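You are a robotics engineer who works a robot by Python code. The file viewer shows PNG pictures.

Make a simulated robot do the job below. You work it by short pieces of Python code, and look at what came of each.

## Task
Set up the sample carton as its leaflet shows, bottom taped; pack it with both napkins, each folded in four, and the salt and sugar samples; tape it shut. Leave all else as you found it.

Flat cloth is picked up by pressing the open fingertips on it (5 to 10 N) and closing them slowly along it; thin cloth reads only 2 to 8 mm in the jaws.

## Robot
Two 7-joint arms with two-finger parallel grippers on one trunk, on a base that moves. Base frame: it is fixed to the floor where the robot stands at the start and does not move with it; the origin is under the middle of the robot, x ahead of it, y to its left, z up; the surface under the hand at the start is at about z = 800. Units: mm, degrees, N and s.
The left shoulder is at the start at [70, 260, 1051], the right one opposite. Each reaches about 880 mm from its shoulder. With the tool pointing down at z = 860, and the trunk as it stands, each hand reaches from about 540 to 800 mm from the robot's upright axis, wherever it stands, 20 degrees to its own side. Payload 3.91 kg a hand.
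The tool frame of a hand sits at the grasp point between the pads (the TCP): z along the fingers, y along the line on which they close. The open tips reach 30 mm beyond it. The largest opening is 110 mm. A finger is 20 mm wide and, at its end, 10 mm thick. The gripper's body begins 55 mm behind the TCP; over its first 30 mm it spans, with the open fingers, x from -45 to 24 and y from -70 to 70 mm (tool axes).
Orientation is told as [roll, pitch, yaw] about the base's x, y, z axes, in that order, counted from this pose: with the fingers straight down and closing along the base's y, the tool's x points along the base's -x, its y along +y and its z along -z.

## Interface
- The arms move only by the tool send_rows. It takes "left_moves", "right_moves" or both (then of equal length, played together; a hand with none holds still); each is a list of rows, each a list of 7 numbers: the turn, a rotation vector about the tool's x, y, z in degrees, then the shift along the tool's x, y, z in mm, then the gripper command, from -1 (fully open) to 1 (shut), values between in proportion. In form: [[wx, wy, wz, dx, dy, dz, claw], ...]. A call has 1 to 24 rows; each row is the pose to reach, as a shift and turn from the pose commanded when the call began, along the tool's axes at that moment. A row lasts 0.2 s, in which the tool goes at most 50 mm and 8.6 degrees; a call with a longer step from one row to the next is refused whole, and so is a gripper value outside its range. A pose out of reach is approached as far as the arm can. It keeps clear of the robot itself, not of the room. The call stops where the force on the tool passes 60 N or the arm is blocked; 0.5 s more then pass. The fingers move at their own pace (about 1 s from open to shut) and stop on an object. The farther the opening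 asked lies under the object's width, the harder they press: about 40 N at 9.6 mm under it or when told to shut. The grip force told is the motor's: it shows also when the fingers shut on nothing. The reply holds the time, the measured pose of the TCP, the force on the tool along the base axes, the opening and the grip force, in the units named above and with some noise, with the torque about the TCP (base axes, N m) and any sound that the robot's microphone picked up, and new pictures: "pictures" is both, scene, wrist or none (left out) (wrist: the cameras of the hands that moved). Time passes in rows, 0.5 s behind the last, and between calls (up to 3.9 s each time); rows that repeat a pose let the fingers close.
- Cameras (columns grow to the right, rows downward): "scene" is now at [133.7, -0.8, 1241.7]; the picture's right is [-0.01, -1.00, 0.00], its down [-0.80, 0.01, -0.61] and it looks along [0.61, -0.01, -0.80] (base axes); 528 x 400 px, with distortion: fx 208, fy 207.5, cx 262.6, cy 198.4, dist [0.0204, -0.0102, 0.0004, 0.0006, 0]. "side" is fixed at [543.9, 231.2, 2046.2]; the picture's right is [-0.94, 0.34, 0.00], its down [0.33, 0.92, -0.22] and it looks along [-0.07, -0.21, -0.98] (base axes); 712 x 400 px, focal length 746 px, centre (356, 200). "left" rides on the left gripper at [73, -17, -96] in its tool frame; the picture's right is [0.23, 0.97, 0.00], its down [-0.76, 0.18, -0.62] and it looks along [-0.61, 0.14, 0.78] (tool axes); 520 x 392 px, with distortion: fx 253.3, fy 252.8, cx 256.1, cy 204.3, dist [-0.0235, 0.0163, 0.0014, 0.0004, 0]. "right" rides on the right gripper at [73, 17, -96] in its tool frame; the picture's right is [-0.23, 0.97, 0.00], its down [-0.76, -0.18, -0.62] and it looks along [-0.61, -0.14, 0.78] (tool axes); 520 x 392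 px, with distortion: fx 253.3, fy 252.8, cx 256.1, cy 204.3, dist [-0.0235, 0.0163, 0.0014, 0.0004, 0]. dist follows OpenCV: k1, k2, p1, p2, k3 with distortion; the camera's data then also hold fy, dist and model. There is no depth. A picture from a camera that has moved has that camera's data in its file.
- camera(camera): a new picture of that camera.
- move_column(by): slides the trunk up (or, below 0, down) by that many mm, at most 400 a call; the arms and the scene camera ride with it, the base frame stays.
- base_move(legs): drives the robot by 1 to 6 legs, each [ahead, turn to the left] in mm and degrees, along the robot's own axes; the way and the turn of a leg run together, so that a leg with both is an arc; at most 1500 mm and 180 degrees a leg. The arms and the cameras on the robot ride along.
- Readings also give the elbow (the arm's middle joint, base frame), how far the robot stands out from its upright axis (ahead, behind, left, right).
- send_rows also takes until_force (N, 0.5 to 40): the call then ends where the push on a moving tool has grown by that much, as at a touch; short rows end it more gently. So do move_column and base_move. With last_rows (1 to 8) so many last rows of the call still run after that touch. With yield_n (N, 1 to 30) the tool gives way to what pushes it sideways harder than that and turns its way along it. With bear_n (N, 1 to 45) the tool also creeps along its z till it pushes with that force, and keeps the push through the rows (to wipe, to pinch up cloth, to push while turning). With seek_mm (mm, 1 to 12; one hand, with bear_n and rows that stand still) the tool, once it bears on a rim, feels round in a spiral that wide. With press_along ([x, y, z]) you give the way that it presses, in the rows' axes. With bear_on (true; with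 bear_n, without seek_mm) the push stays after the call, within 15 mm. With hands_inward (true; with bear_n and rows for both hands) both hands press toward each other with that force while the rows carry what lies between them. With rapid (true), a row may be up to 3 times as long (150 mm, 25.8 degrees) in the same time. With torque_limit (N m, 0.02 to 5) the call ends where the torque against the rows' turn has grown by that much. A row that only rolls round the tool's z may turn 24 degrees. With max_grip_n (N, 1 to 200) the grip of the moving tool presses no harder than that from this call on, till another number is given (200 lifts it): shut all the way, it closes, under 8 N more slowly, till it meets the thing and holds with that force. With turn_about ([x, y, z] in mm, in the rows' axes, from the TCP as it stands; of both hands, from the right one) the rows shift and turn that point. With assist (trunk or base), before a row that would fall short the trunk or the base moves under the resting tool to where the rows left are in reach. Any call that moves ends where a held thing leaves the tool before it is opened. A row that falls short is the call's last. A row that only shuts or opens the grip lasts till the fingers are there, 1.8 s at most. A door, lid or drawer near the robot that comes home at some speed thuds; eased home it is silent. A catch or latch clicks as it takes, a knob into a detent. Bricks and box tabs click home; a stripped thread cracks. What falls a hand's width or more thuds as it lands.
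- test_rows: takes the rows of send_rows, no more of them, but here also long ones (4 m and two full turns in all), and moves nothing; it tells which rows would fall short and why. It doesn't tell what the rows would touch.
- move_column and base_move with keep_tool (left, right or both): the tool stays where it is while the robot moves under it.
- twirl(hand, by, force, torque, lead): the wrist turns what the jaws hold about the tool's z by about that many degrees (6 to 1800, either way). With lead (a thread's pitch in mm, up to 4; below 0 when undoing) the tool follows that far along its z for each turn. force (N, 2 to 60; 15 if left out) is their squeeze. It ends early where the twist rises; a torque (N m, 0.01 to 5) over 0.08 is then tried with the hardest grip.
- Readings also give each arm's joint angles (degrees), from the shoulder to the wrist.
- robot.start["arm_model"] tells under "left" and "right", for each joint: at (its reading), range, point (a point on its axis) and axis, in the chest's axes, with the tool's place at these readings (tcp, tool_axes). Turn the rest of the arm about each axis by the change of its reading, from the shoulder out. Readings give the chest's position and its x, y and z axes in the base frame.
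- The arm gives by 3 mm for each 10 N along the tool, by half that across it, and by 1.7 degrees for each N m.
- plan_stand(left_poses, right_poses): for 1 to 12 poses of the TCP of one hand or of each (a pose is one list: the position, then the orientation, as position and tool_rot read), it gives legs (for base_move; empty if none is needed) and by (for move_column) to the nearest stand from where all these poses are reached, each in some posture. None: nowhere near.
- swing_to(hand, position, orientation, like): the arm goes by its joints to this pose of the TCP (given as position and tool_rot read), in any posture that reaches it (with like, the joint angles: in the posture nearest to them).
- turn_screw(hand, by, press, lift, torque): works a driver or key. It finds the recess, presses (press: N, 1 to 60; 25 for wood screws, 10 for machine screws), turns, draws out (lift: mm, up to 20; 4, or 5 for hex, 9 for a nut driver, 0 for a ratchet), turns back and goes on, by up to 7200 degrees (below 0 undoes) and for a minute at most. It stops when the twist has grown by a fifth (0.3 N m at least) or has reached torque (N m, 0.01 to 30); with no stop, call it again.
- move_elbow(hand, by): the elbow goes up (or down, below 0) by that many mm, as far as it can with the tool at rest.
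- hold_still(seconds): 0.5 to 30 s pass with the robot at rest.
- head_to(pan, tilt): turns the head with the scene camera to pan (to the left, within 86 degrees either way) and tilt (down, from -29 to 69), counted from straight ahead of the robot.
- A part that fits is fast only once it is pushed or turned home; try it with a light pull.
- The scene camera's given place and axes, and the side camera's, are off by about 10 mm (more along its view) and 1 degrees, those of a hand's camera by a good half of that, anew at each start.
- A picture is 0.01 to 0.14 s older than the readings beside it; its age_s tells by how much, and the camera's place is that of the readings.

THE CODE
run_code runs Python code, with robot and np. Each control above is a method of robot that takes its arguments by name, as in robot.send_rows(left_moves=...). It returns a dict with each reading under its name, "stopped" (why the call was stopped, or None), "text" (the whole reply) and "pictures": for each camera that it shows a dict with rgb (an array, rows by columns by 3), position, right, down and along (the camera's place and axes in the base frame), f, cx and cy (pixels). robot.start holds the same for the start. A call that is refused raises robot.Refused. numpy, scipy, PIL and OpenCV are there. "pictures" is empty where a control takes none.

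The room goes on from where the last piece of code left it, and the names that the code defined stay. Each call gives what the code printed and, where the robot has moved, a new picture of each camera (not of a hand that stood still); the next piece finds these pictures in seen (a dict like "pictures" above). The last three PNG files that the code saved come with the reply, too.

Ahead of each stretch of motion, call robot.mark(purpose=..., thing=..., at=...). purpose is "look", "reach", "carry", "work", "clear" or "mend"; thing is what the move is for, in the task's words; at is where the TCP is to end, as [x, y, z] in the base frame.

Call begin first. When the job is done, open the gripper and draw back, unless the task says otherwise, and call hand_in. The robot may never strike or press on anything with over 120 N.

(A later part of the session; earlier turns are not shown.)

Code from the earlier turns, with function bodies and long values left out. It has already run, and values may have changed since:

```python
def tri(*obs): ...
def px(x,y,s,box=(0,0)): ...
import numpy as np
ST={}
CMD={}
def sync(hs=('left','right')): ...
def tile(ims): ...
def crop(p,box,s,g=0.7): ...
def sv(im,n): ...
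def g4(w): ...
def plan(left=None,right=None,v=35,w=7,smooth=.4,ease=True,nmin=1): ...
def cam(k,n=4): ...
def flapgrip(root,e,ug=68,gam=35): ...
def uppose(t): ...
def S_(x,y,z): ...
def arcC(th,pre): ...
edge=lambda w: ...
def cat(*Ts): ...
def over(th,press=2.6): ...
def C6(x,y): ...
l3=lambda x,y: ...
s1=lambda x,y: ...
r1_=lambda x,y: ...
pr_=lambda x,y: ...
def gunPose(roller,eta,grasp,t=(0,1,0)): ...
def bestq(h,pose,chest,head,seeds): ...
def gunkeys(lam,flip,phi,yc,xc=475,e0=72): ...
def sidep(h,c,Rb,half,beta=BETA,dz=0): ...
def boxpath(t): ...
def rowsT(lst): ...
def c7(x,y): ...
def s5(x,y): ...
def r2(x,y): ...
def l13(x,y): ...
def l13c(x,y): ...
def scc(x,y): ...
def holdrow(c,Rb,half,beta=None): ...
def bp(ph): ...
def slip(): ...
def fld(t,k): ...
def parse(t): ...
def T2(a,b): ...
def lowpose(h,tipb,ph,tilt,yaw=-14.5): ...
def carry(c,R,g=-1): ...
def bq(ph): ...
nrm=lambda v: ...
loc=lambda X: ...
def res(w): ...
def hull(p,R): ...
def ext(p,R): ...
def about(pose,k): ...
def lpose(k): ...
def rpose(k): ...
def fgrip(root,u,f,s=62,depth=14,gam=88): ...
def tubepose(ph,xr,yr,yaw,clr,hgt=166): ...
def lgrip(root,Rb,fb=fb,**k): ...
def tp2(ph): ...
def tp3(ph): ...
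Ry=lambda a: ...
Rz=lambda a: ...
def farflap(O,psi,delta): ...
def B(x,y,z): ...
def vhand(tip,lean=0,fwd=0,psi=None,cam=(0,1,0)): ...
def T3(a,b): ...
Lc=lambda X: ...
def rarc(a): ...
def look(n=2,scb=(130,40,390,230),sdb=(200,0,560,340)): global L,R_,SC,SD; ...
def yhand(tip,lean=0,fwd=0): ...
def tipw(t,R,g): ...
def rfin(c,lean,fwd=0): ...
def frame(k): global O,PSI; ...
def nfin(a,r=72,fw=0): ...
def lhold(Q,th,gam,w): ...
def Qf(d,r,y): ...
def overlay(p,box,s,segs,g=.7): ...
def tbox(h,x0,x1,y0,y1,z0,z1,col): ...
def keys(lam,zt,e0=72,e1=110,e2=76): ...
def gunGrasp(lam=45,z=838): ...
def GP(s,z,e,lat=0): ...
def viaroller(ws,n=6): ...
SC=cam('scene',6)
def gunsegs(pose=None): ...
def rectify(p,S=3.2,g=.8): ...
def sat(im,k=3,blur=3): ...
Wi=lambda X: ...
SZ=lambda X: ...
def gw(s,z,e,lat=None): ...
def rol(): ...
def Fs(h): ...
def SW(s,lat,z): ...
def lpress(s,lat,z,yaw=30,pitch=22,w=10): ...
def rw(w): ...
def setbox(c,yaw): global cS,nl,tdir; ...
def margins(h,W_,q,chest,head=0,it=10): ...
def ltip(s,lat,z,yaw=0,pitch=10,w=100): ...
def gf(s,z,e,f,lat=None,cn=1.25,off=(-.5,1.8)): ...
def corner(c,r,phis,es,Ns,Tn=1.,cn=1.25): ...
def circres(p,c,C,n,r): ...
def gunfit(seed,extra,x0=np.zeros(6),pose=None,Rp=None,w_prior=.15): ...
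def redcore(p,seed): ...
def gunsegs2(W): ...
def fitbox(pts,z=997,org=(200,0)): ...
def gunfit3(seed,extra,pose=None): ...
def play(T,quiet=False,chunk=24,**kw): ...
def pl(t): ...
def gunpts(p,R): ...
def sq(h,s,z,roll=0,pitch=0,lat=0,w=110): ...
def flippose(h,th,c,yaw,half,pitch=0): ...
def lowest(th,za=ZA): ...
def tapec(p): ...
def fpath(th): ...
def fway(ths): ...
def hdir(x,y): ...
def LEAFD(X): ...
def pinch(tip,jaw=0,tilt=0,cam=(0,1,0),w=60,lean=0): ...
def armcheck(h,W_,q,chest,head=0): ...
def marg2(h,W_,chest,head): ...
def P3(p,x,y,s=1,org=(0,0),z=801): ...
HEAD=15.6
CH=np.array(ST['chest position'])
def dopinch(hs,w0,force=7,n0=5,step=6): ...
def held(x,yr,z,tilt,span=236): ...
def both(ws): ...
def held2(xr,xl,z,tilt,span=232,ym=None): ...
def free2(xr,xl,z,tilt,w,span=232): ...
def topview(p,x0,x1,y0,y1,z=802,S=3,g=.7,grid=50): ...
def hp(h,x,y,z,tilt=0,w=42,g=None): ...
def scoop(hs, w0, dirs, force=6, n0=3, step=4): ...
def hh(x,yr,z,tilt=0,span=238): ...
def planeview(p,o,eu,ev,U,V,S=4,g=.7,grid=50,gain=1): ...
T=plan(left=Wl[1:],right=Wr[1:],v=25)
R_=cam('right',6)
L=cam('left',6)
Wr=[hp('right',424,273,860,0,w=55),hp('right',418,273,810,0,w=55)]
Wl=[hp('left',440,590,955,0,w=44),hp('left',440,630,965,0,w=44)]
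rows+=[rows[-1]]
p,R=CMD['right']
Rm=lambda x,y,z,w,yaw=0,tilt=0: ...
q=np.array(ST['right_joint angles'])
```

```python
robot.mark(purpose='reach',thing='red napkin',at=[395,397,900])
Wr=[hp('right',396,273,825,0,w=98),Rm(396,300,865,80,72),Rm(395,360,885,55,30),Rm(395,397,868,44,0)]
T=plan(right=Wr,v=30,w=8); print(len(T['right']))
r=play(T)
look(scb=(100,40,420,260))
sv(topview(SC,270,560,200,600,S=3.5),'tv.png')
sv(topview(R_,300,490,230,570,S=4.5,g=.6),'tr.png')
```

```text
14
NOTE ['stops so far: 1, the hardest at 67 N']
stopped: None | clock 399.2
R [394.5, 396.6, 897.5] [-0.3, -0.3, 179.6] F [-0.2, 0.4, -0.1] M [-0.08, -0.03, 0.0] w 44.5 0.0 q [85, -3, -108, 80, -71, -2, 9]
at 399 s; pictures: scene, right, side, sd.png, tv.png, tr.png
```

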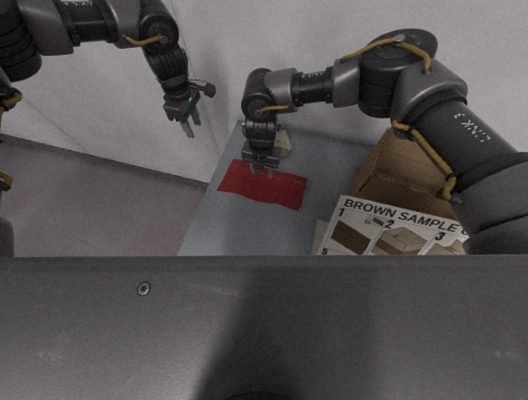

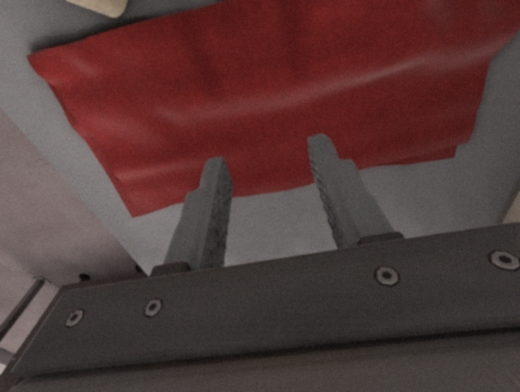

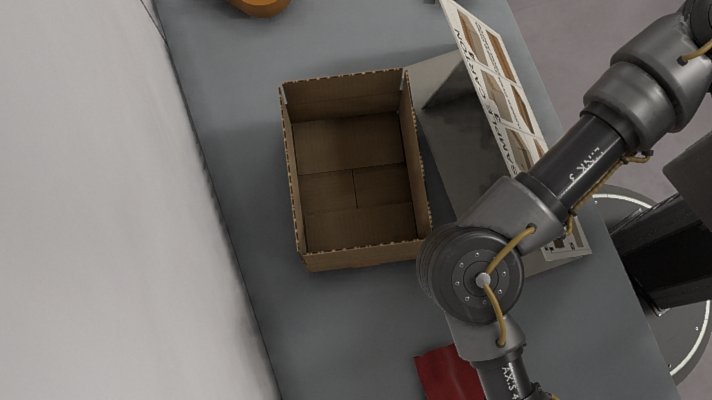

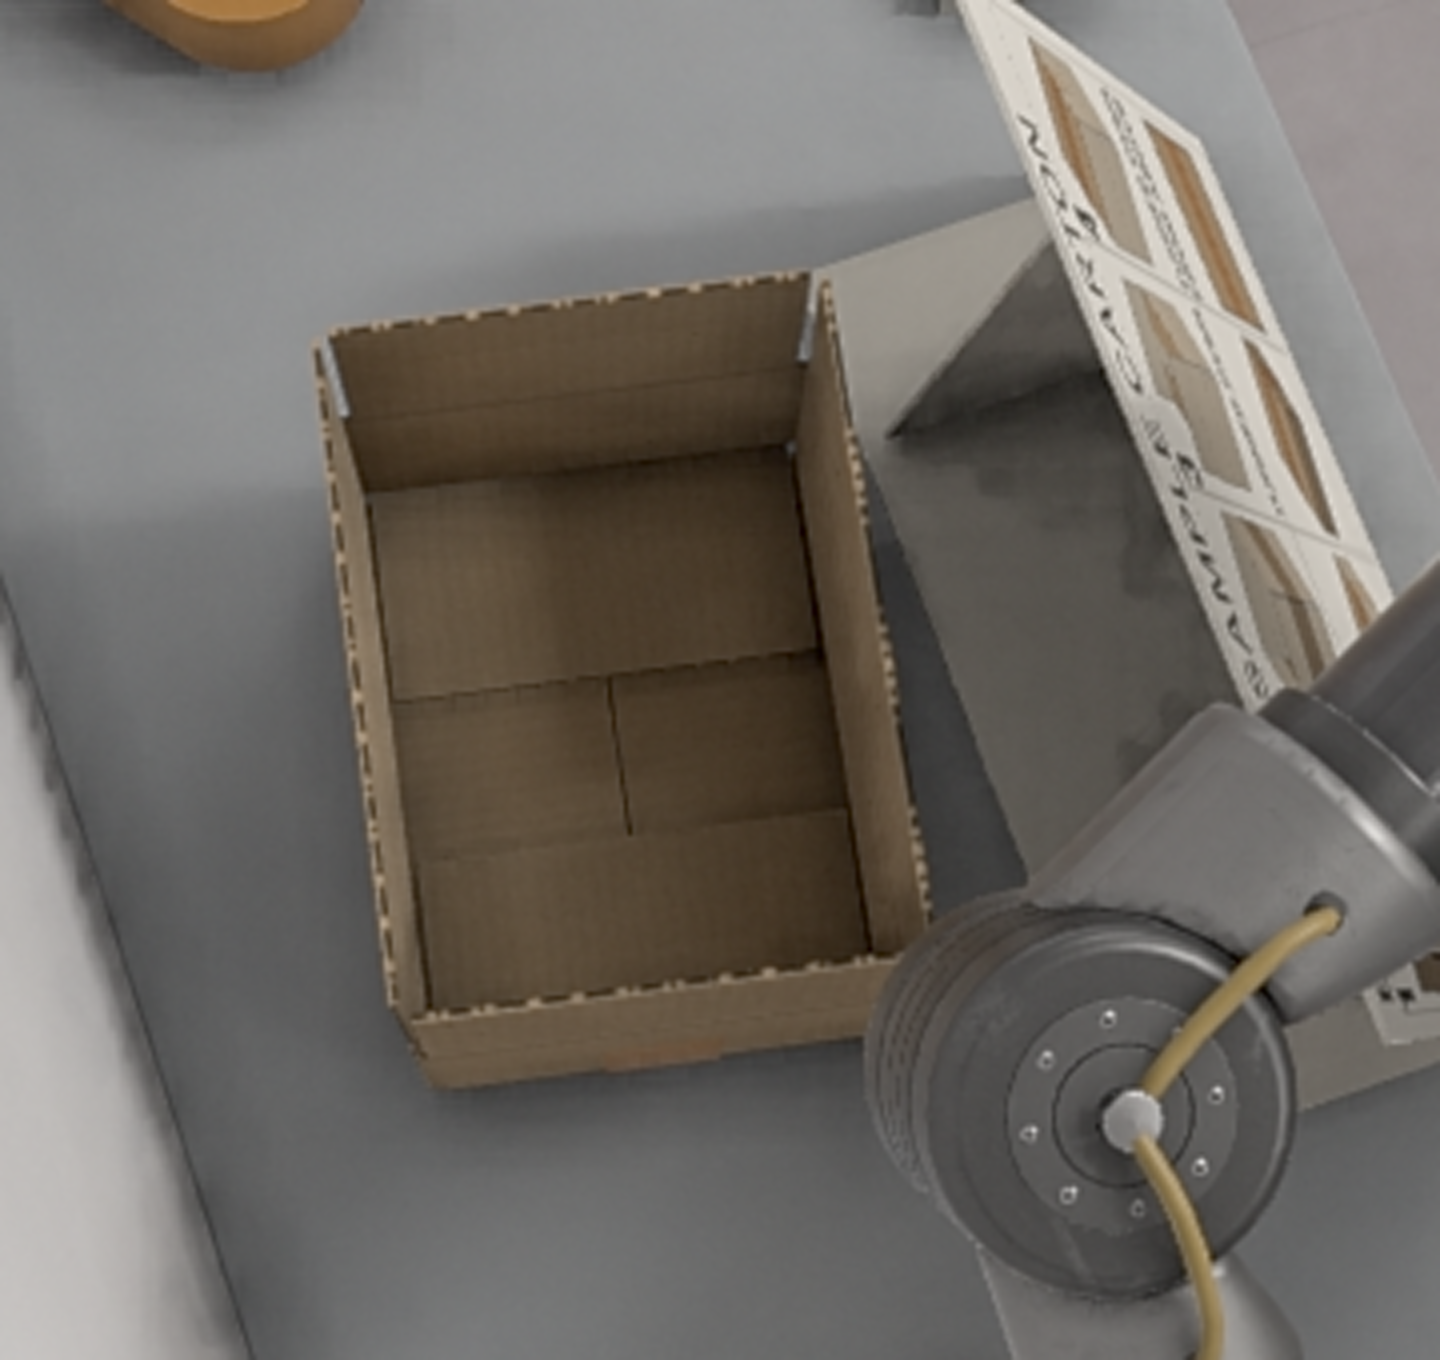

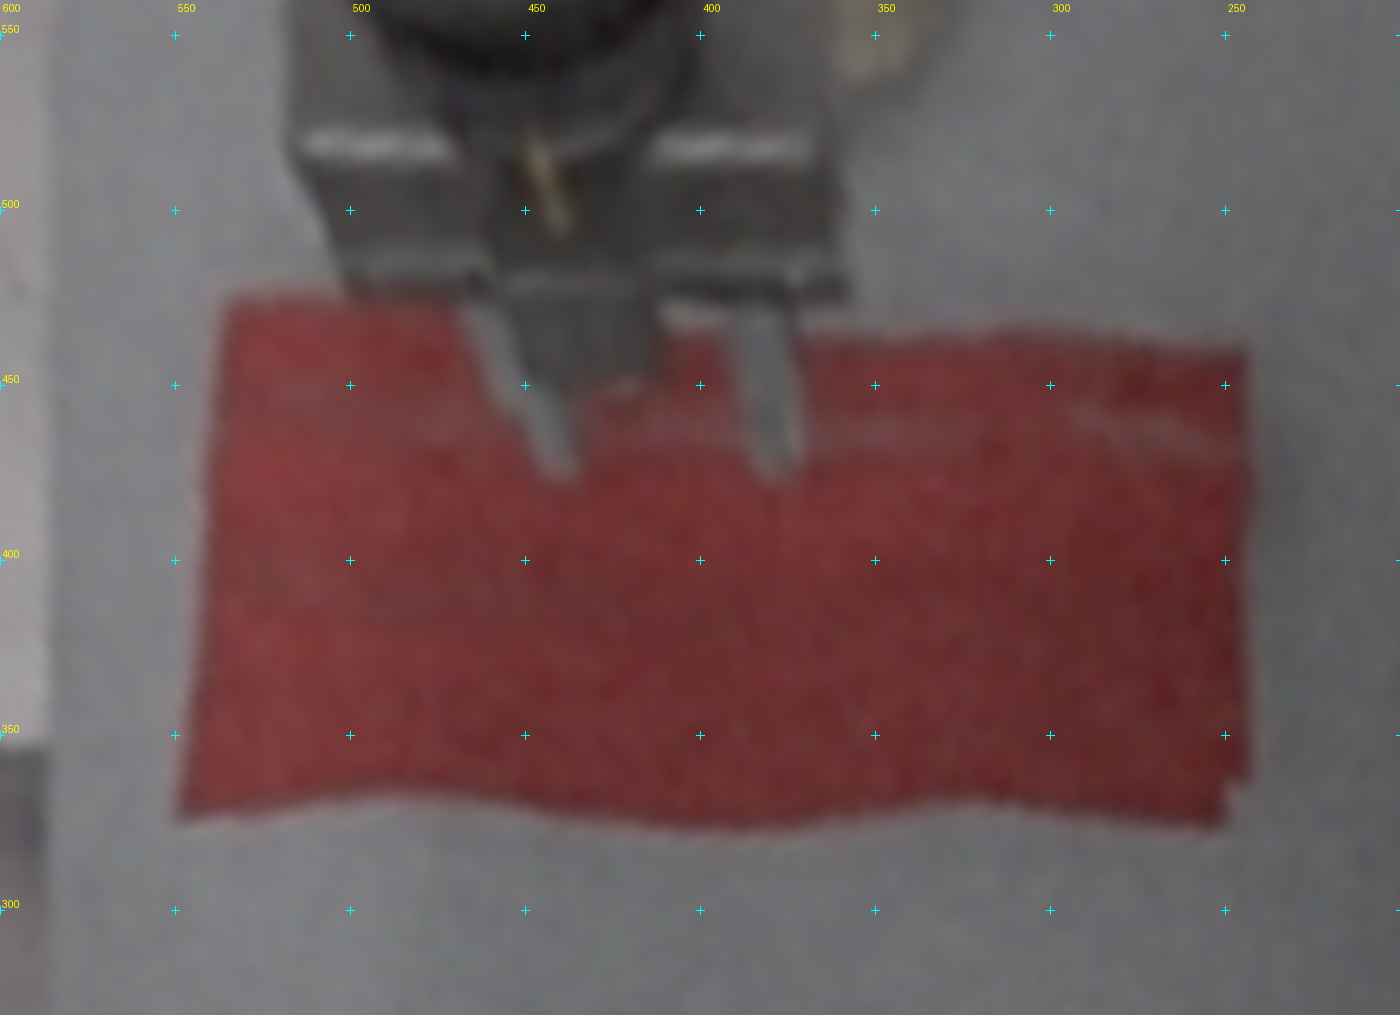

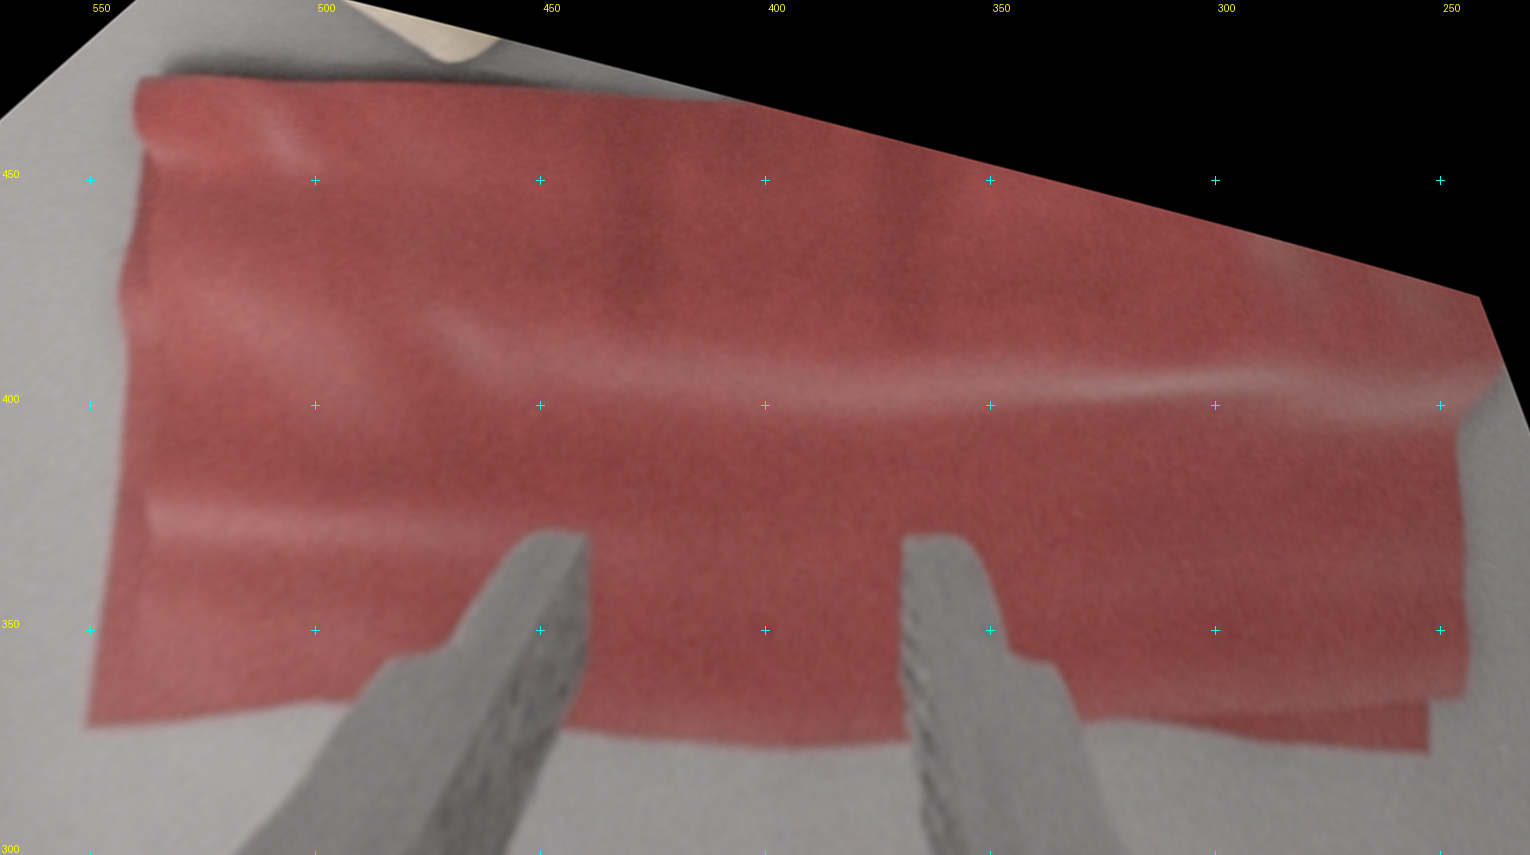

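```python
robot.mark(purpose='reach',thing='red napkin',at=[396,395,832])
r=play(plan(right=[Rm(396.5,395.5,809,52,-1.5)],v=25))
robot.mark(purpose='work',thing='red napkin',at=[396,395,832])
r=scoop(['right'],52,{'right':None},force=7)
sync(['right'])
R_=cam('right',4); sv(crop(R_,(0,0,520,300),3,.6),'r.png')
```

```text
NOTE ['stops so far: 1, the hardest at 67 N']
stopped: None | clock 400.1
R [394.7, 395.0, 837.8] [-0.2, -0.2, 178.3] F [-0.1, 0.4, 0.0] M [-0.05, -0.01, 0.01] w 52.3 0.0 q [79, -4, -112, 73, -67, -4, 6]
NOTE ['left_mean force: [0.94, 0.44, 0.29]', 'right_mean force: [-0.44, 0.38, 7.02]', 'stops so far: 1, the hardest at 67 N']
stopped: None | clock 411.3
R [395.0, 395.6, 831.8] [-0.4, 0.0, 178.6] F [0.0, 0.7, 4.5] M [-0.02, 0.02, 0.01] w 7.8 31.5 q [78, -4, -112, 72, -66, -5, 5]
at 411 s; pictures: scene, right, side, r.png
```

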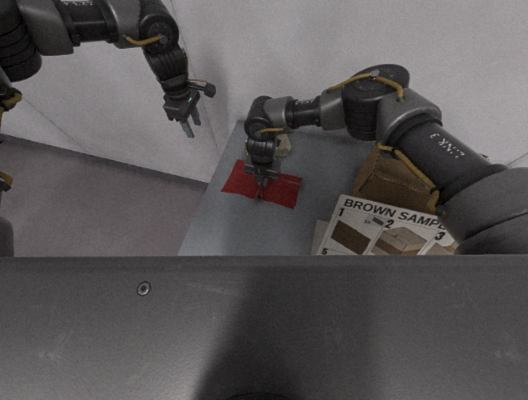

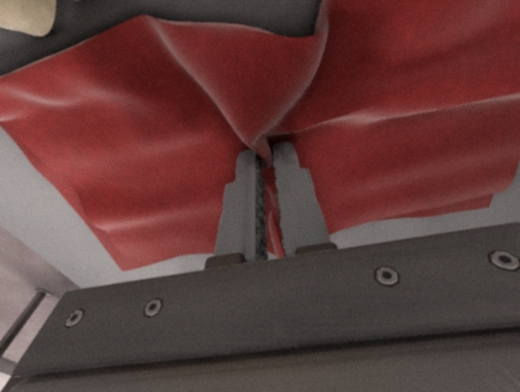

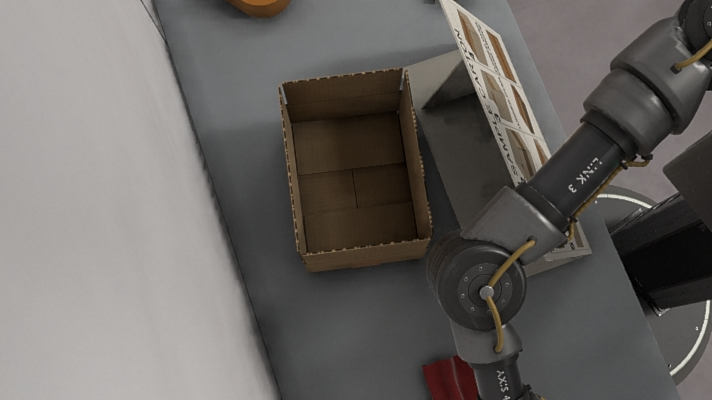

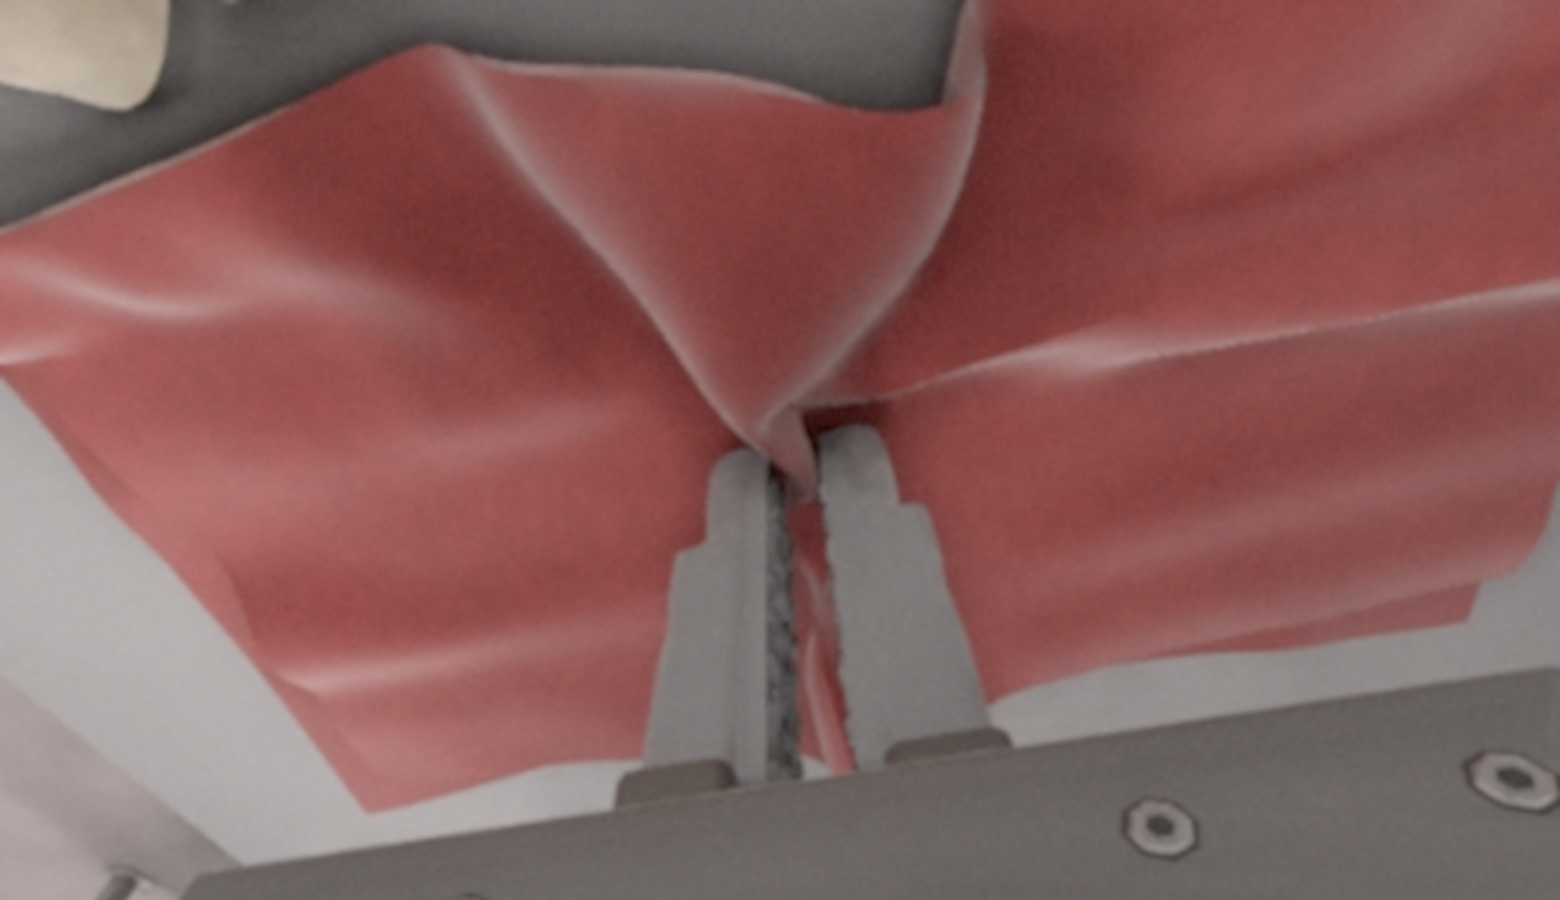

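```python
robot.mark(purpose='carry',thing='red napkin',at=[396,385,1000])
G=lambda w:(w[0],w[1],1)
r=play(plan(right=[G(Rm(396,395,880,0,-1.5)),G(Rm(396,385,975,0,-3))],v=20))
look(scb=(130,40,390,230))
sv(crop(R_,(0,0,520,392),3,.6),'r.png')
```

```text
NOTE ['stops so far: 1, the hardest at 67 N']
stopped: None | clock 414.0
R [397.7, 385.0, 1003.0] [0.1, -0.1, 176.7] F [-0.1, 0.4, -0.2] M [-0.05, -0.01, 0.01] w 7.7 31.4 q [101, -1, -110, 91, -70, 11, 21]
at 415 s; pictures: scene, right, side, sc.png, sd.png, r.png
```

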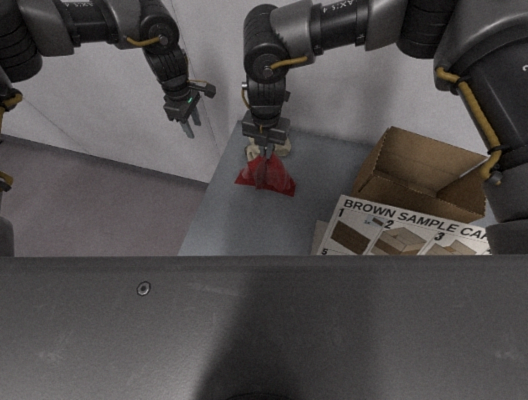

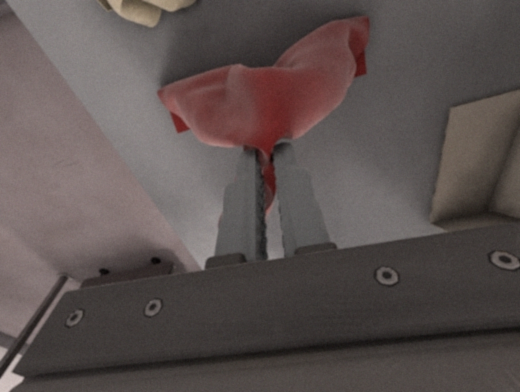

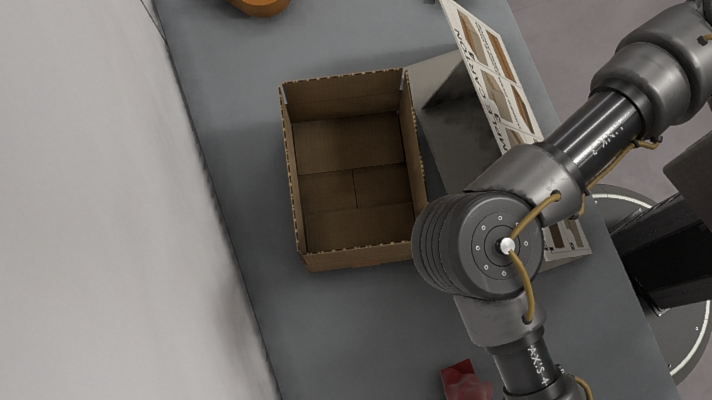

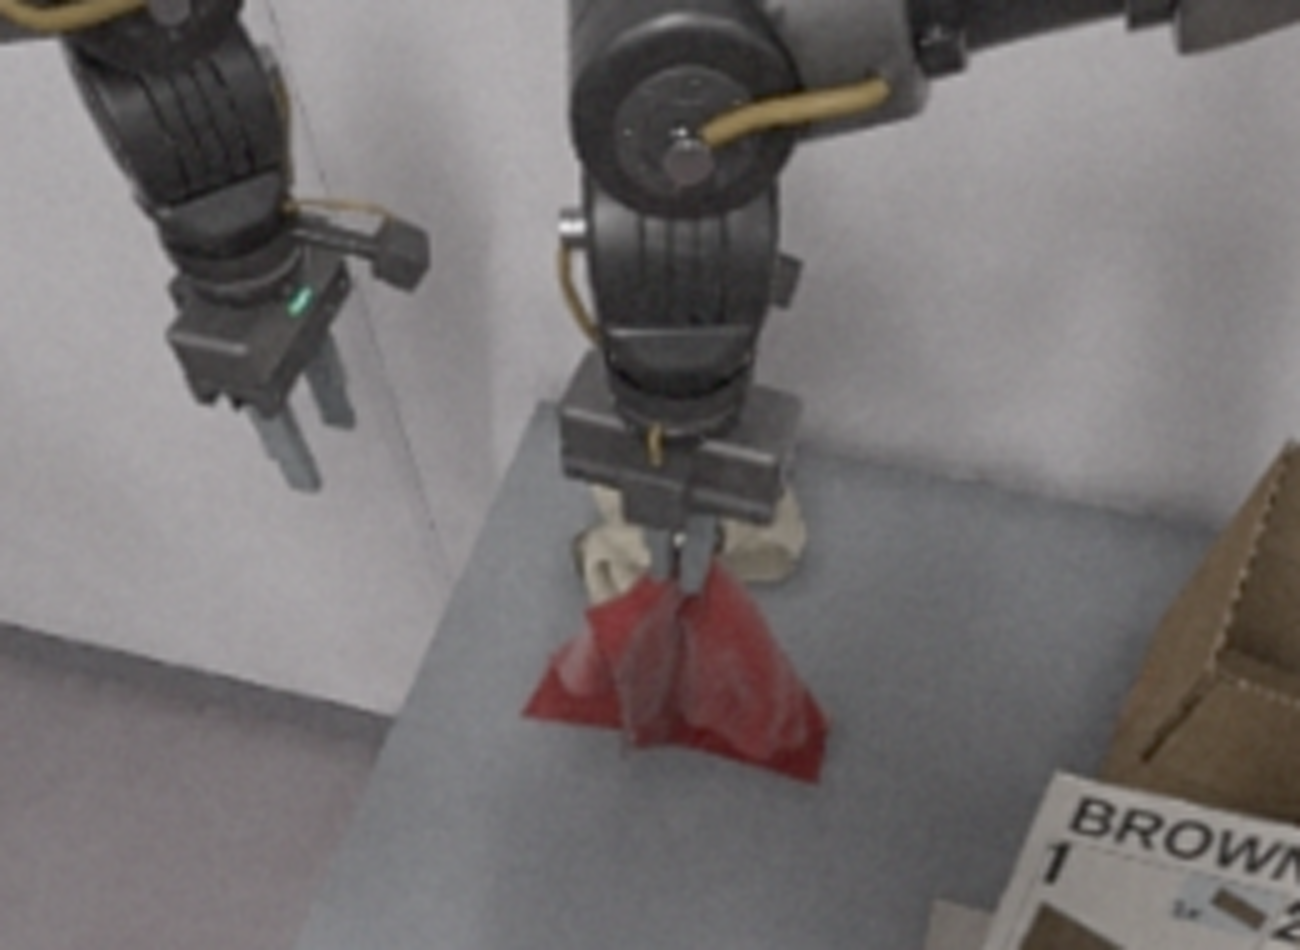

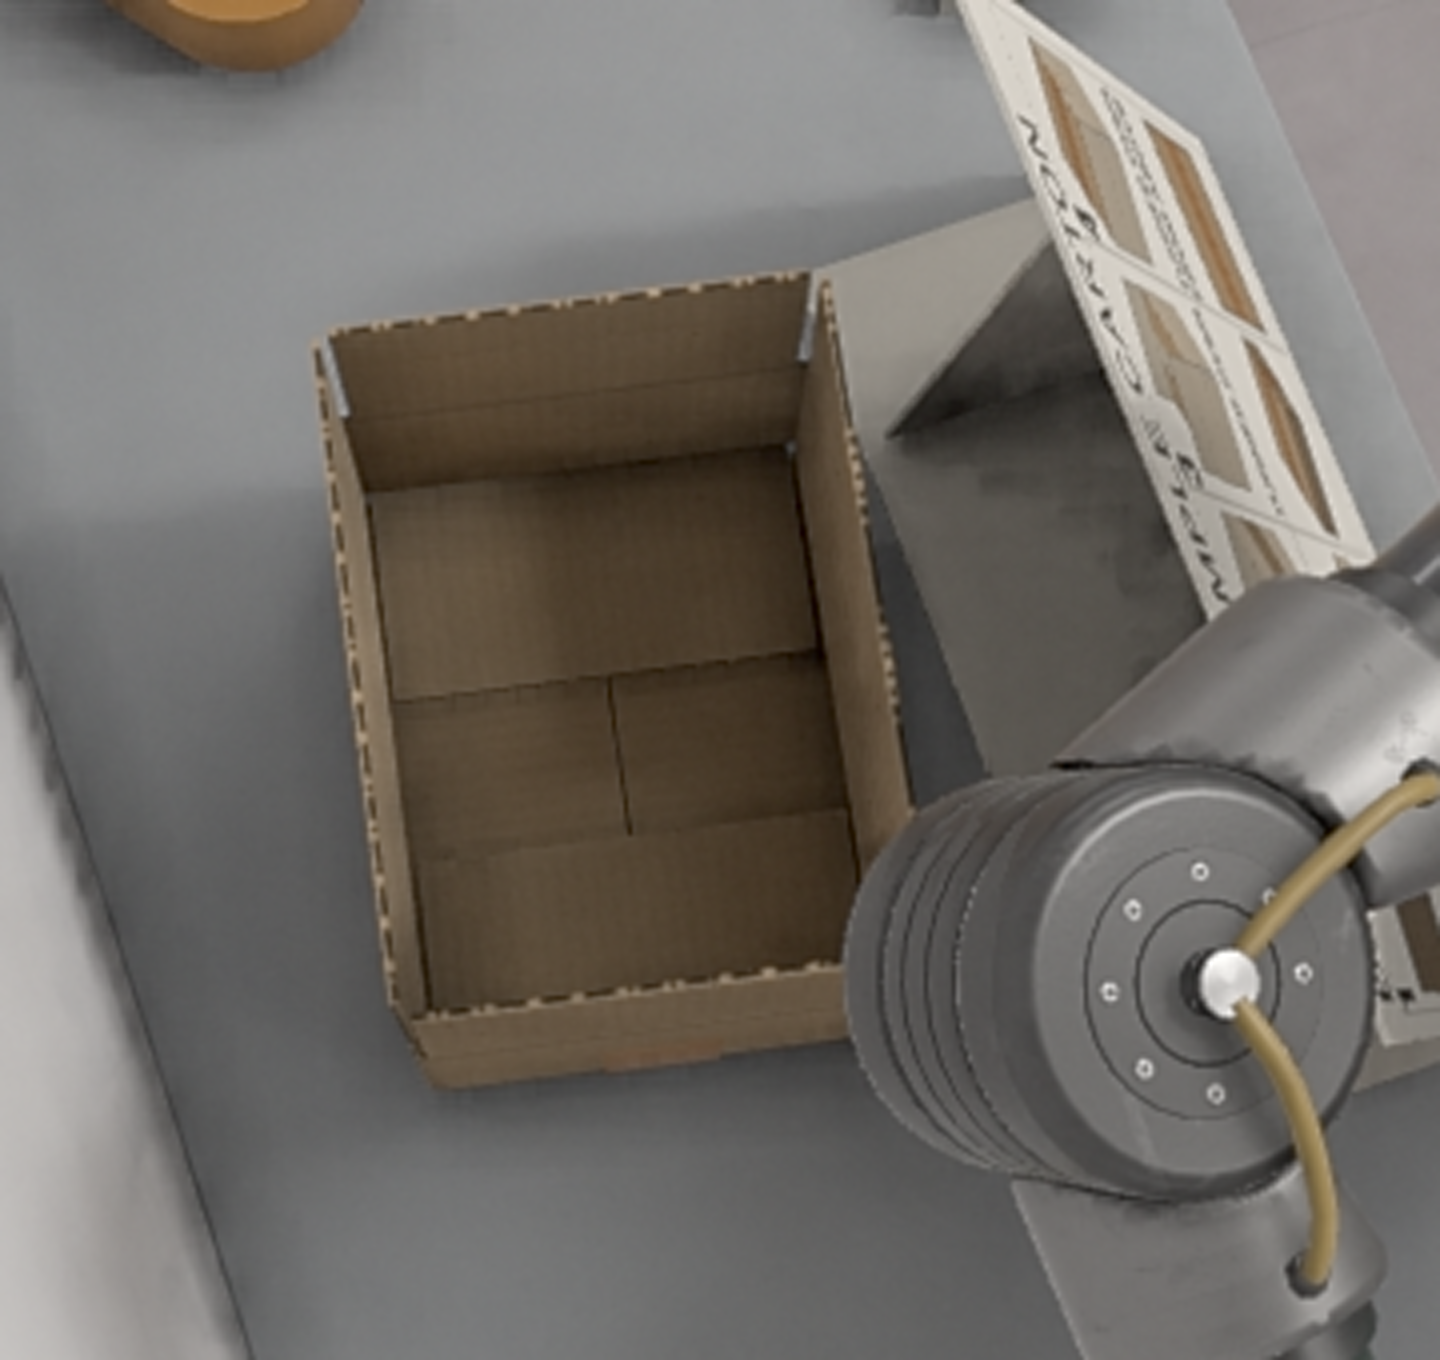

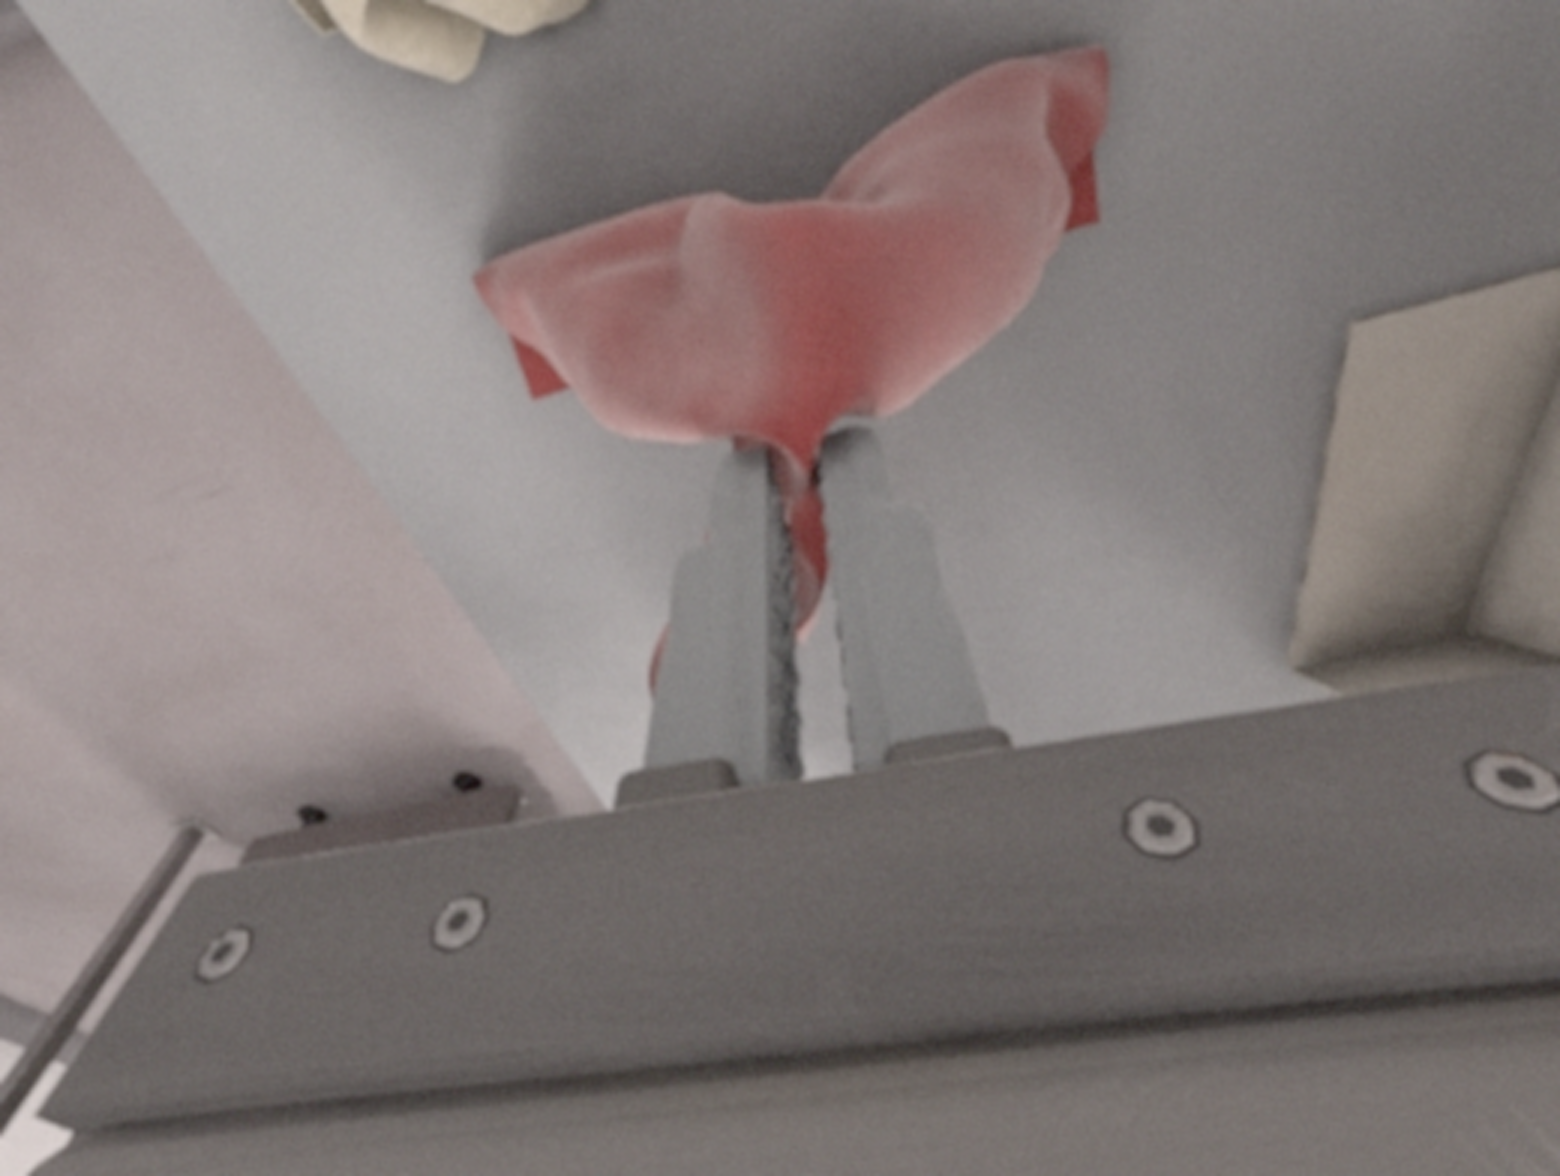

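```python
print(tri((SC,*px(523,713,5,(130,40))),(R_,*px(533,399,3))))
print(tri((SC,*px(818,782,5,(130,40))),(R_,*px(1099,221,3))))
print(tri((SC,*px(828,720,5,(130,40))),(R_,*px(1104,47,3))))
print(tri((SC,*px(555,655,5,(130,40))),(R_,*px(474,273,3))))
sv(topview(SC,270,560,200,600,S=3.5),'tv.png')
qr=np.array(ST['right_joint angles']); ql=np.array(ST['left_joint angles'])
print([ (j['range']) for j in robot.start['arm_model']['right']['joints']] if 'joints' in robot.start['arm_model']['right'] else robot.start['arm_model']['right'].keys())
for lean in (0,10,-10):
    print('R lean',lean,margins('right',[pinch((385,y,808),cam=(1,0,0),lean=lean) for y in (400,430,460,490,510,530,550)],qr,CH,HEAD))
for cm in ((1,0,0),(-1,0,0)):
  for lean in (0,10,-10):
    print('L',cm,'lean',lean,margins('left',[pinch((385,y,808),cam=cm,lean=lean) for y in (540,480,420,360,330,300,275,250)],ql,CH,HEAD))
```

```text
(array([373.8, 497.9, 804. ]), [0.9, 0.9])
(array([373.5, 277.3, 803.1]), [0.8, 0.8])
(array([423.8, 278.1, 807.5]), [1.8, 1.8])
(array([424.4, 490.2, 811.2]), [2.5, 2.5])
dict_keys(['at', 'range', 'point', 'axis', 'slides', 'tcp', 'tool_axes'])
R lean 0 [17, 13, 7, -3, -14, -26, -39]
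R lean 10 [24, 22, 17, 12, 9, 4, -8]
R lean -10 [7, 3, -17, -33, -44, -57, -71]
L (1, 0, 0) lean 0 [21, 20, 20, 15, 11, 7, 3, -7]
L (1, 0, 0) lean 10 [17, 16, 15, 6, 3, -11, -23, -35]
L (1, 0, 0) lean -10 [25, 24, 25, 23, 19, 15, 12, 8]
L (-1, 0, 0) lean 0 [-86, -68, -51, -36, -36, -44, -54, -66]
L (-1, 0, 0) lean 10 [-73, -57, -43, -44, -55, -69, -82, -95]
L (-1, 0, 0) lean -10 [-102, -82, -63, -46, -38, -32, -33, -41]
at 415 s; pictures: tv.png
```

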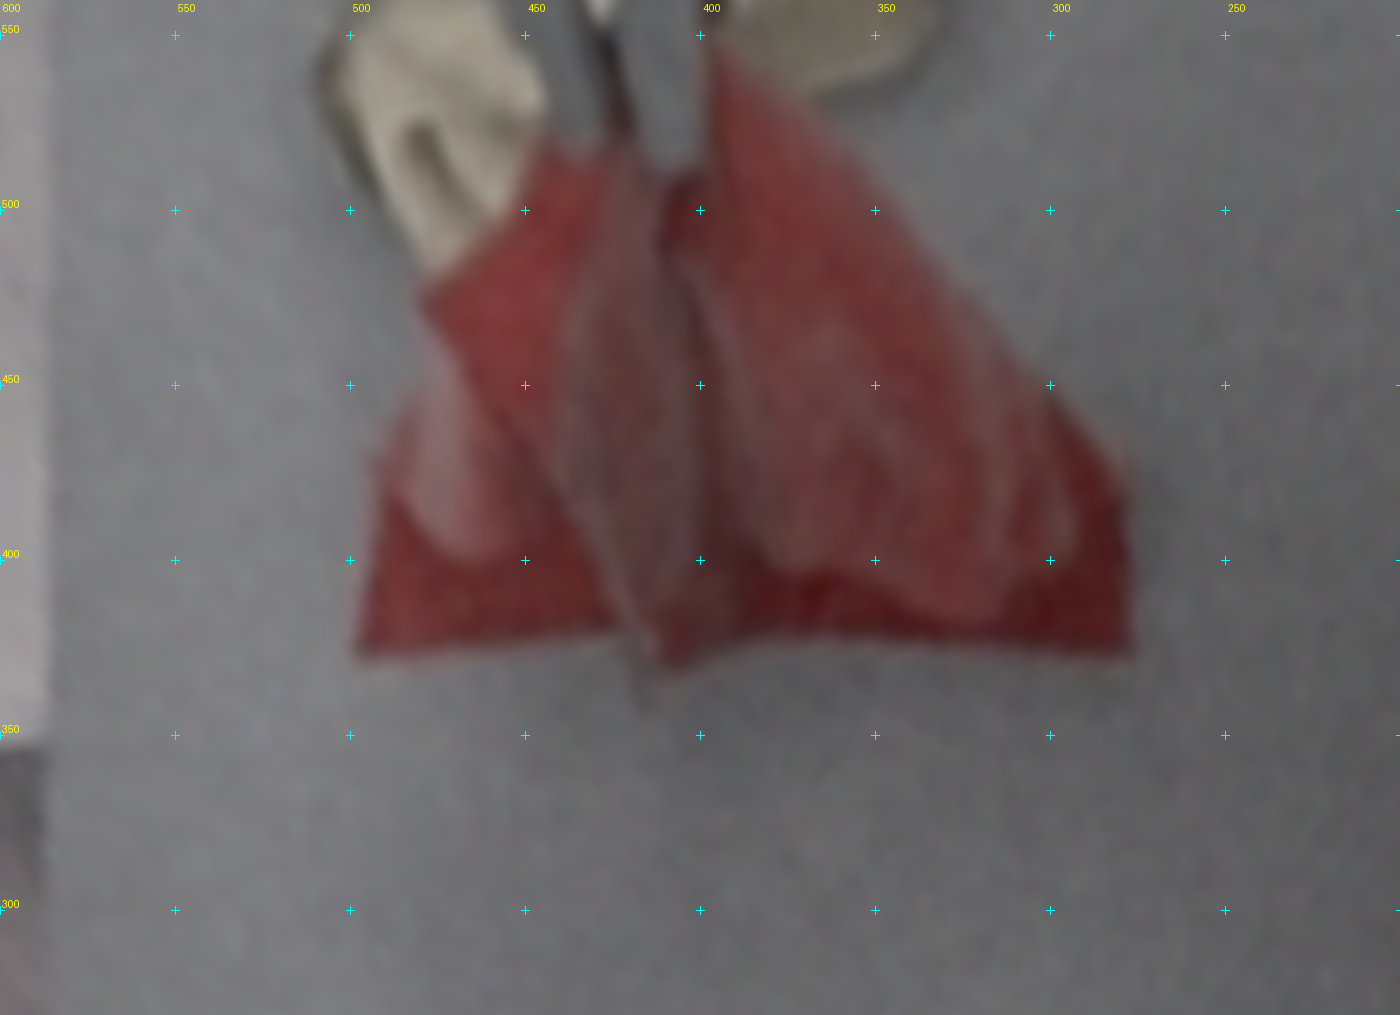

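```python
print(robot.start['arm_model']['right']['range'],robot.start['arm_model']['left']['range'])
robot.mark(purpose='mend',thing='red napkin',at=[535,385,905])
r=play(plan(right=[G(Rm(440,385,940,0,0)),G(Rm(495,385,898,0,5)),G(Rm(535,385,875,0,10))],v=22))
robot.mark(purpose='mend',thing='red napkin',at=[392,300,885])
r=play({'right':[Rm(540,385,880,30,10)]*3})
Wr=[Rm(535,378,915,40,20),Rm(470,335,915,48,60),hp('right',400,300,865,0,w=48)]
Wl=[hp('left',425,600,940,0,w=48),hp('left',405,570,910,0,w=48),hp('left',400,545,880,0,w=48)]
r=play(plan(left=Wl,right=Wr,v=30,w=8))
look(scb=(130,40,390,230))
sv(topview(SC,300,620,200,600,S=3.5),'tv.png')
sv(tile([topview(L,340,520,420,570,S=5,g=.6),topview(R_,340,520,230,380,S=5,g=.6)]),'tr.png')
```

```text
[[-66.0, 170.0], [-23.0, 147.0], [-147.0, 147.0], [2.0, 144.0], [-84.0, 84.0], [-115.0, 115.0], [-172.0, 172.0]] [[-66.0, 170.0], [-23.0, 147.0], [-147.0, 147.0], [2.0, 144.0], [-84.0, 84.0], [-115.0, 115.0], [-172.0, 172.0]]
NOTE ['stops so far: 1, the hardest at 67 N']
stopped: None | clock 417.7
R [536.6, 384.5, 901.7] [0.2, -0.4, -170.4] F [0.3, 0.5, 0.1] M [-0.07, 0.03, 0.01] w 7.7 30.3 q [89, -11, -130, 45, -59, 27, -21]
NOTE ['left_mean force: [0.95, 0.45, 0.12]', 'right_mean force: [0.16, 0.3, 0.12]', 'stops so far: 1, the hardest at 67 N']
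stopped: None | clock 418.4
R [541.0, 384.4, 906.9] [0.2, -0.4, -170.3] F [-0.1, 0.4, -0.1] M [-0.05, -0.02, 0.01] w 29.6 0.0 q [89, -11, -131, 43, -59, 28, -22]
NOTE ['stops so far: 1, the hardest at 67 N']
stopped: None | clock 421.4
L [399.8, 545.9, 907.4] [0.2, -0.3, 90.0] F [0.8, 0.6, 0.3] M [-0.09, 0.1, 0.02] w 47.0 0.0 q [89, 16, -113, 87, -67, 0, -124]
R [401.0, 299.5, 892.4] [-0.1, 0.0, -90.2] F [0.3, 0.2, 0.2] M [-0.04, 0.04, 0.01] w 47.7 0.1 q [96, 6, -128, 99, -53, 0, -73]
at 421 s; pictures: scene, right, left, side, sd.png, tv.png, tr.png
```

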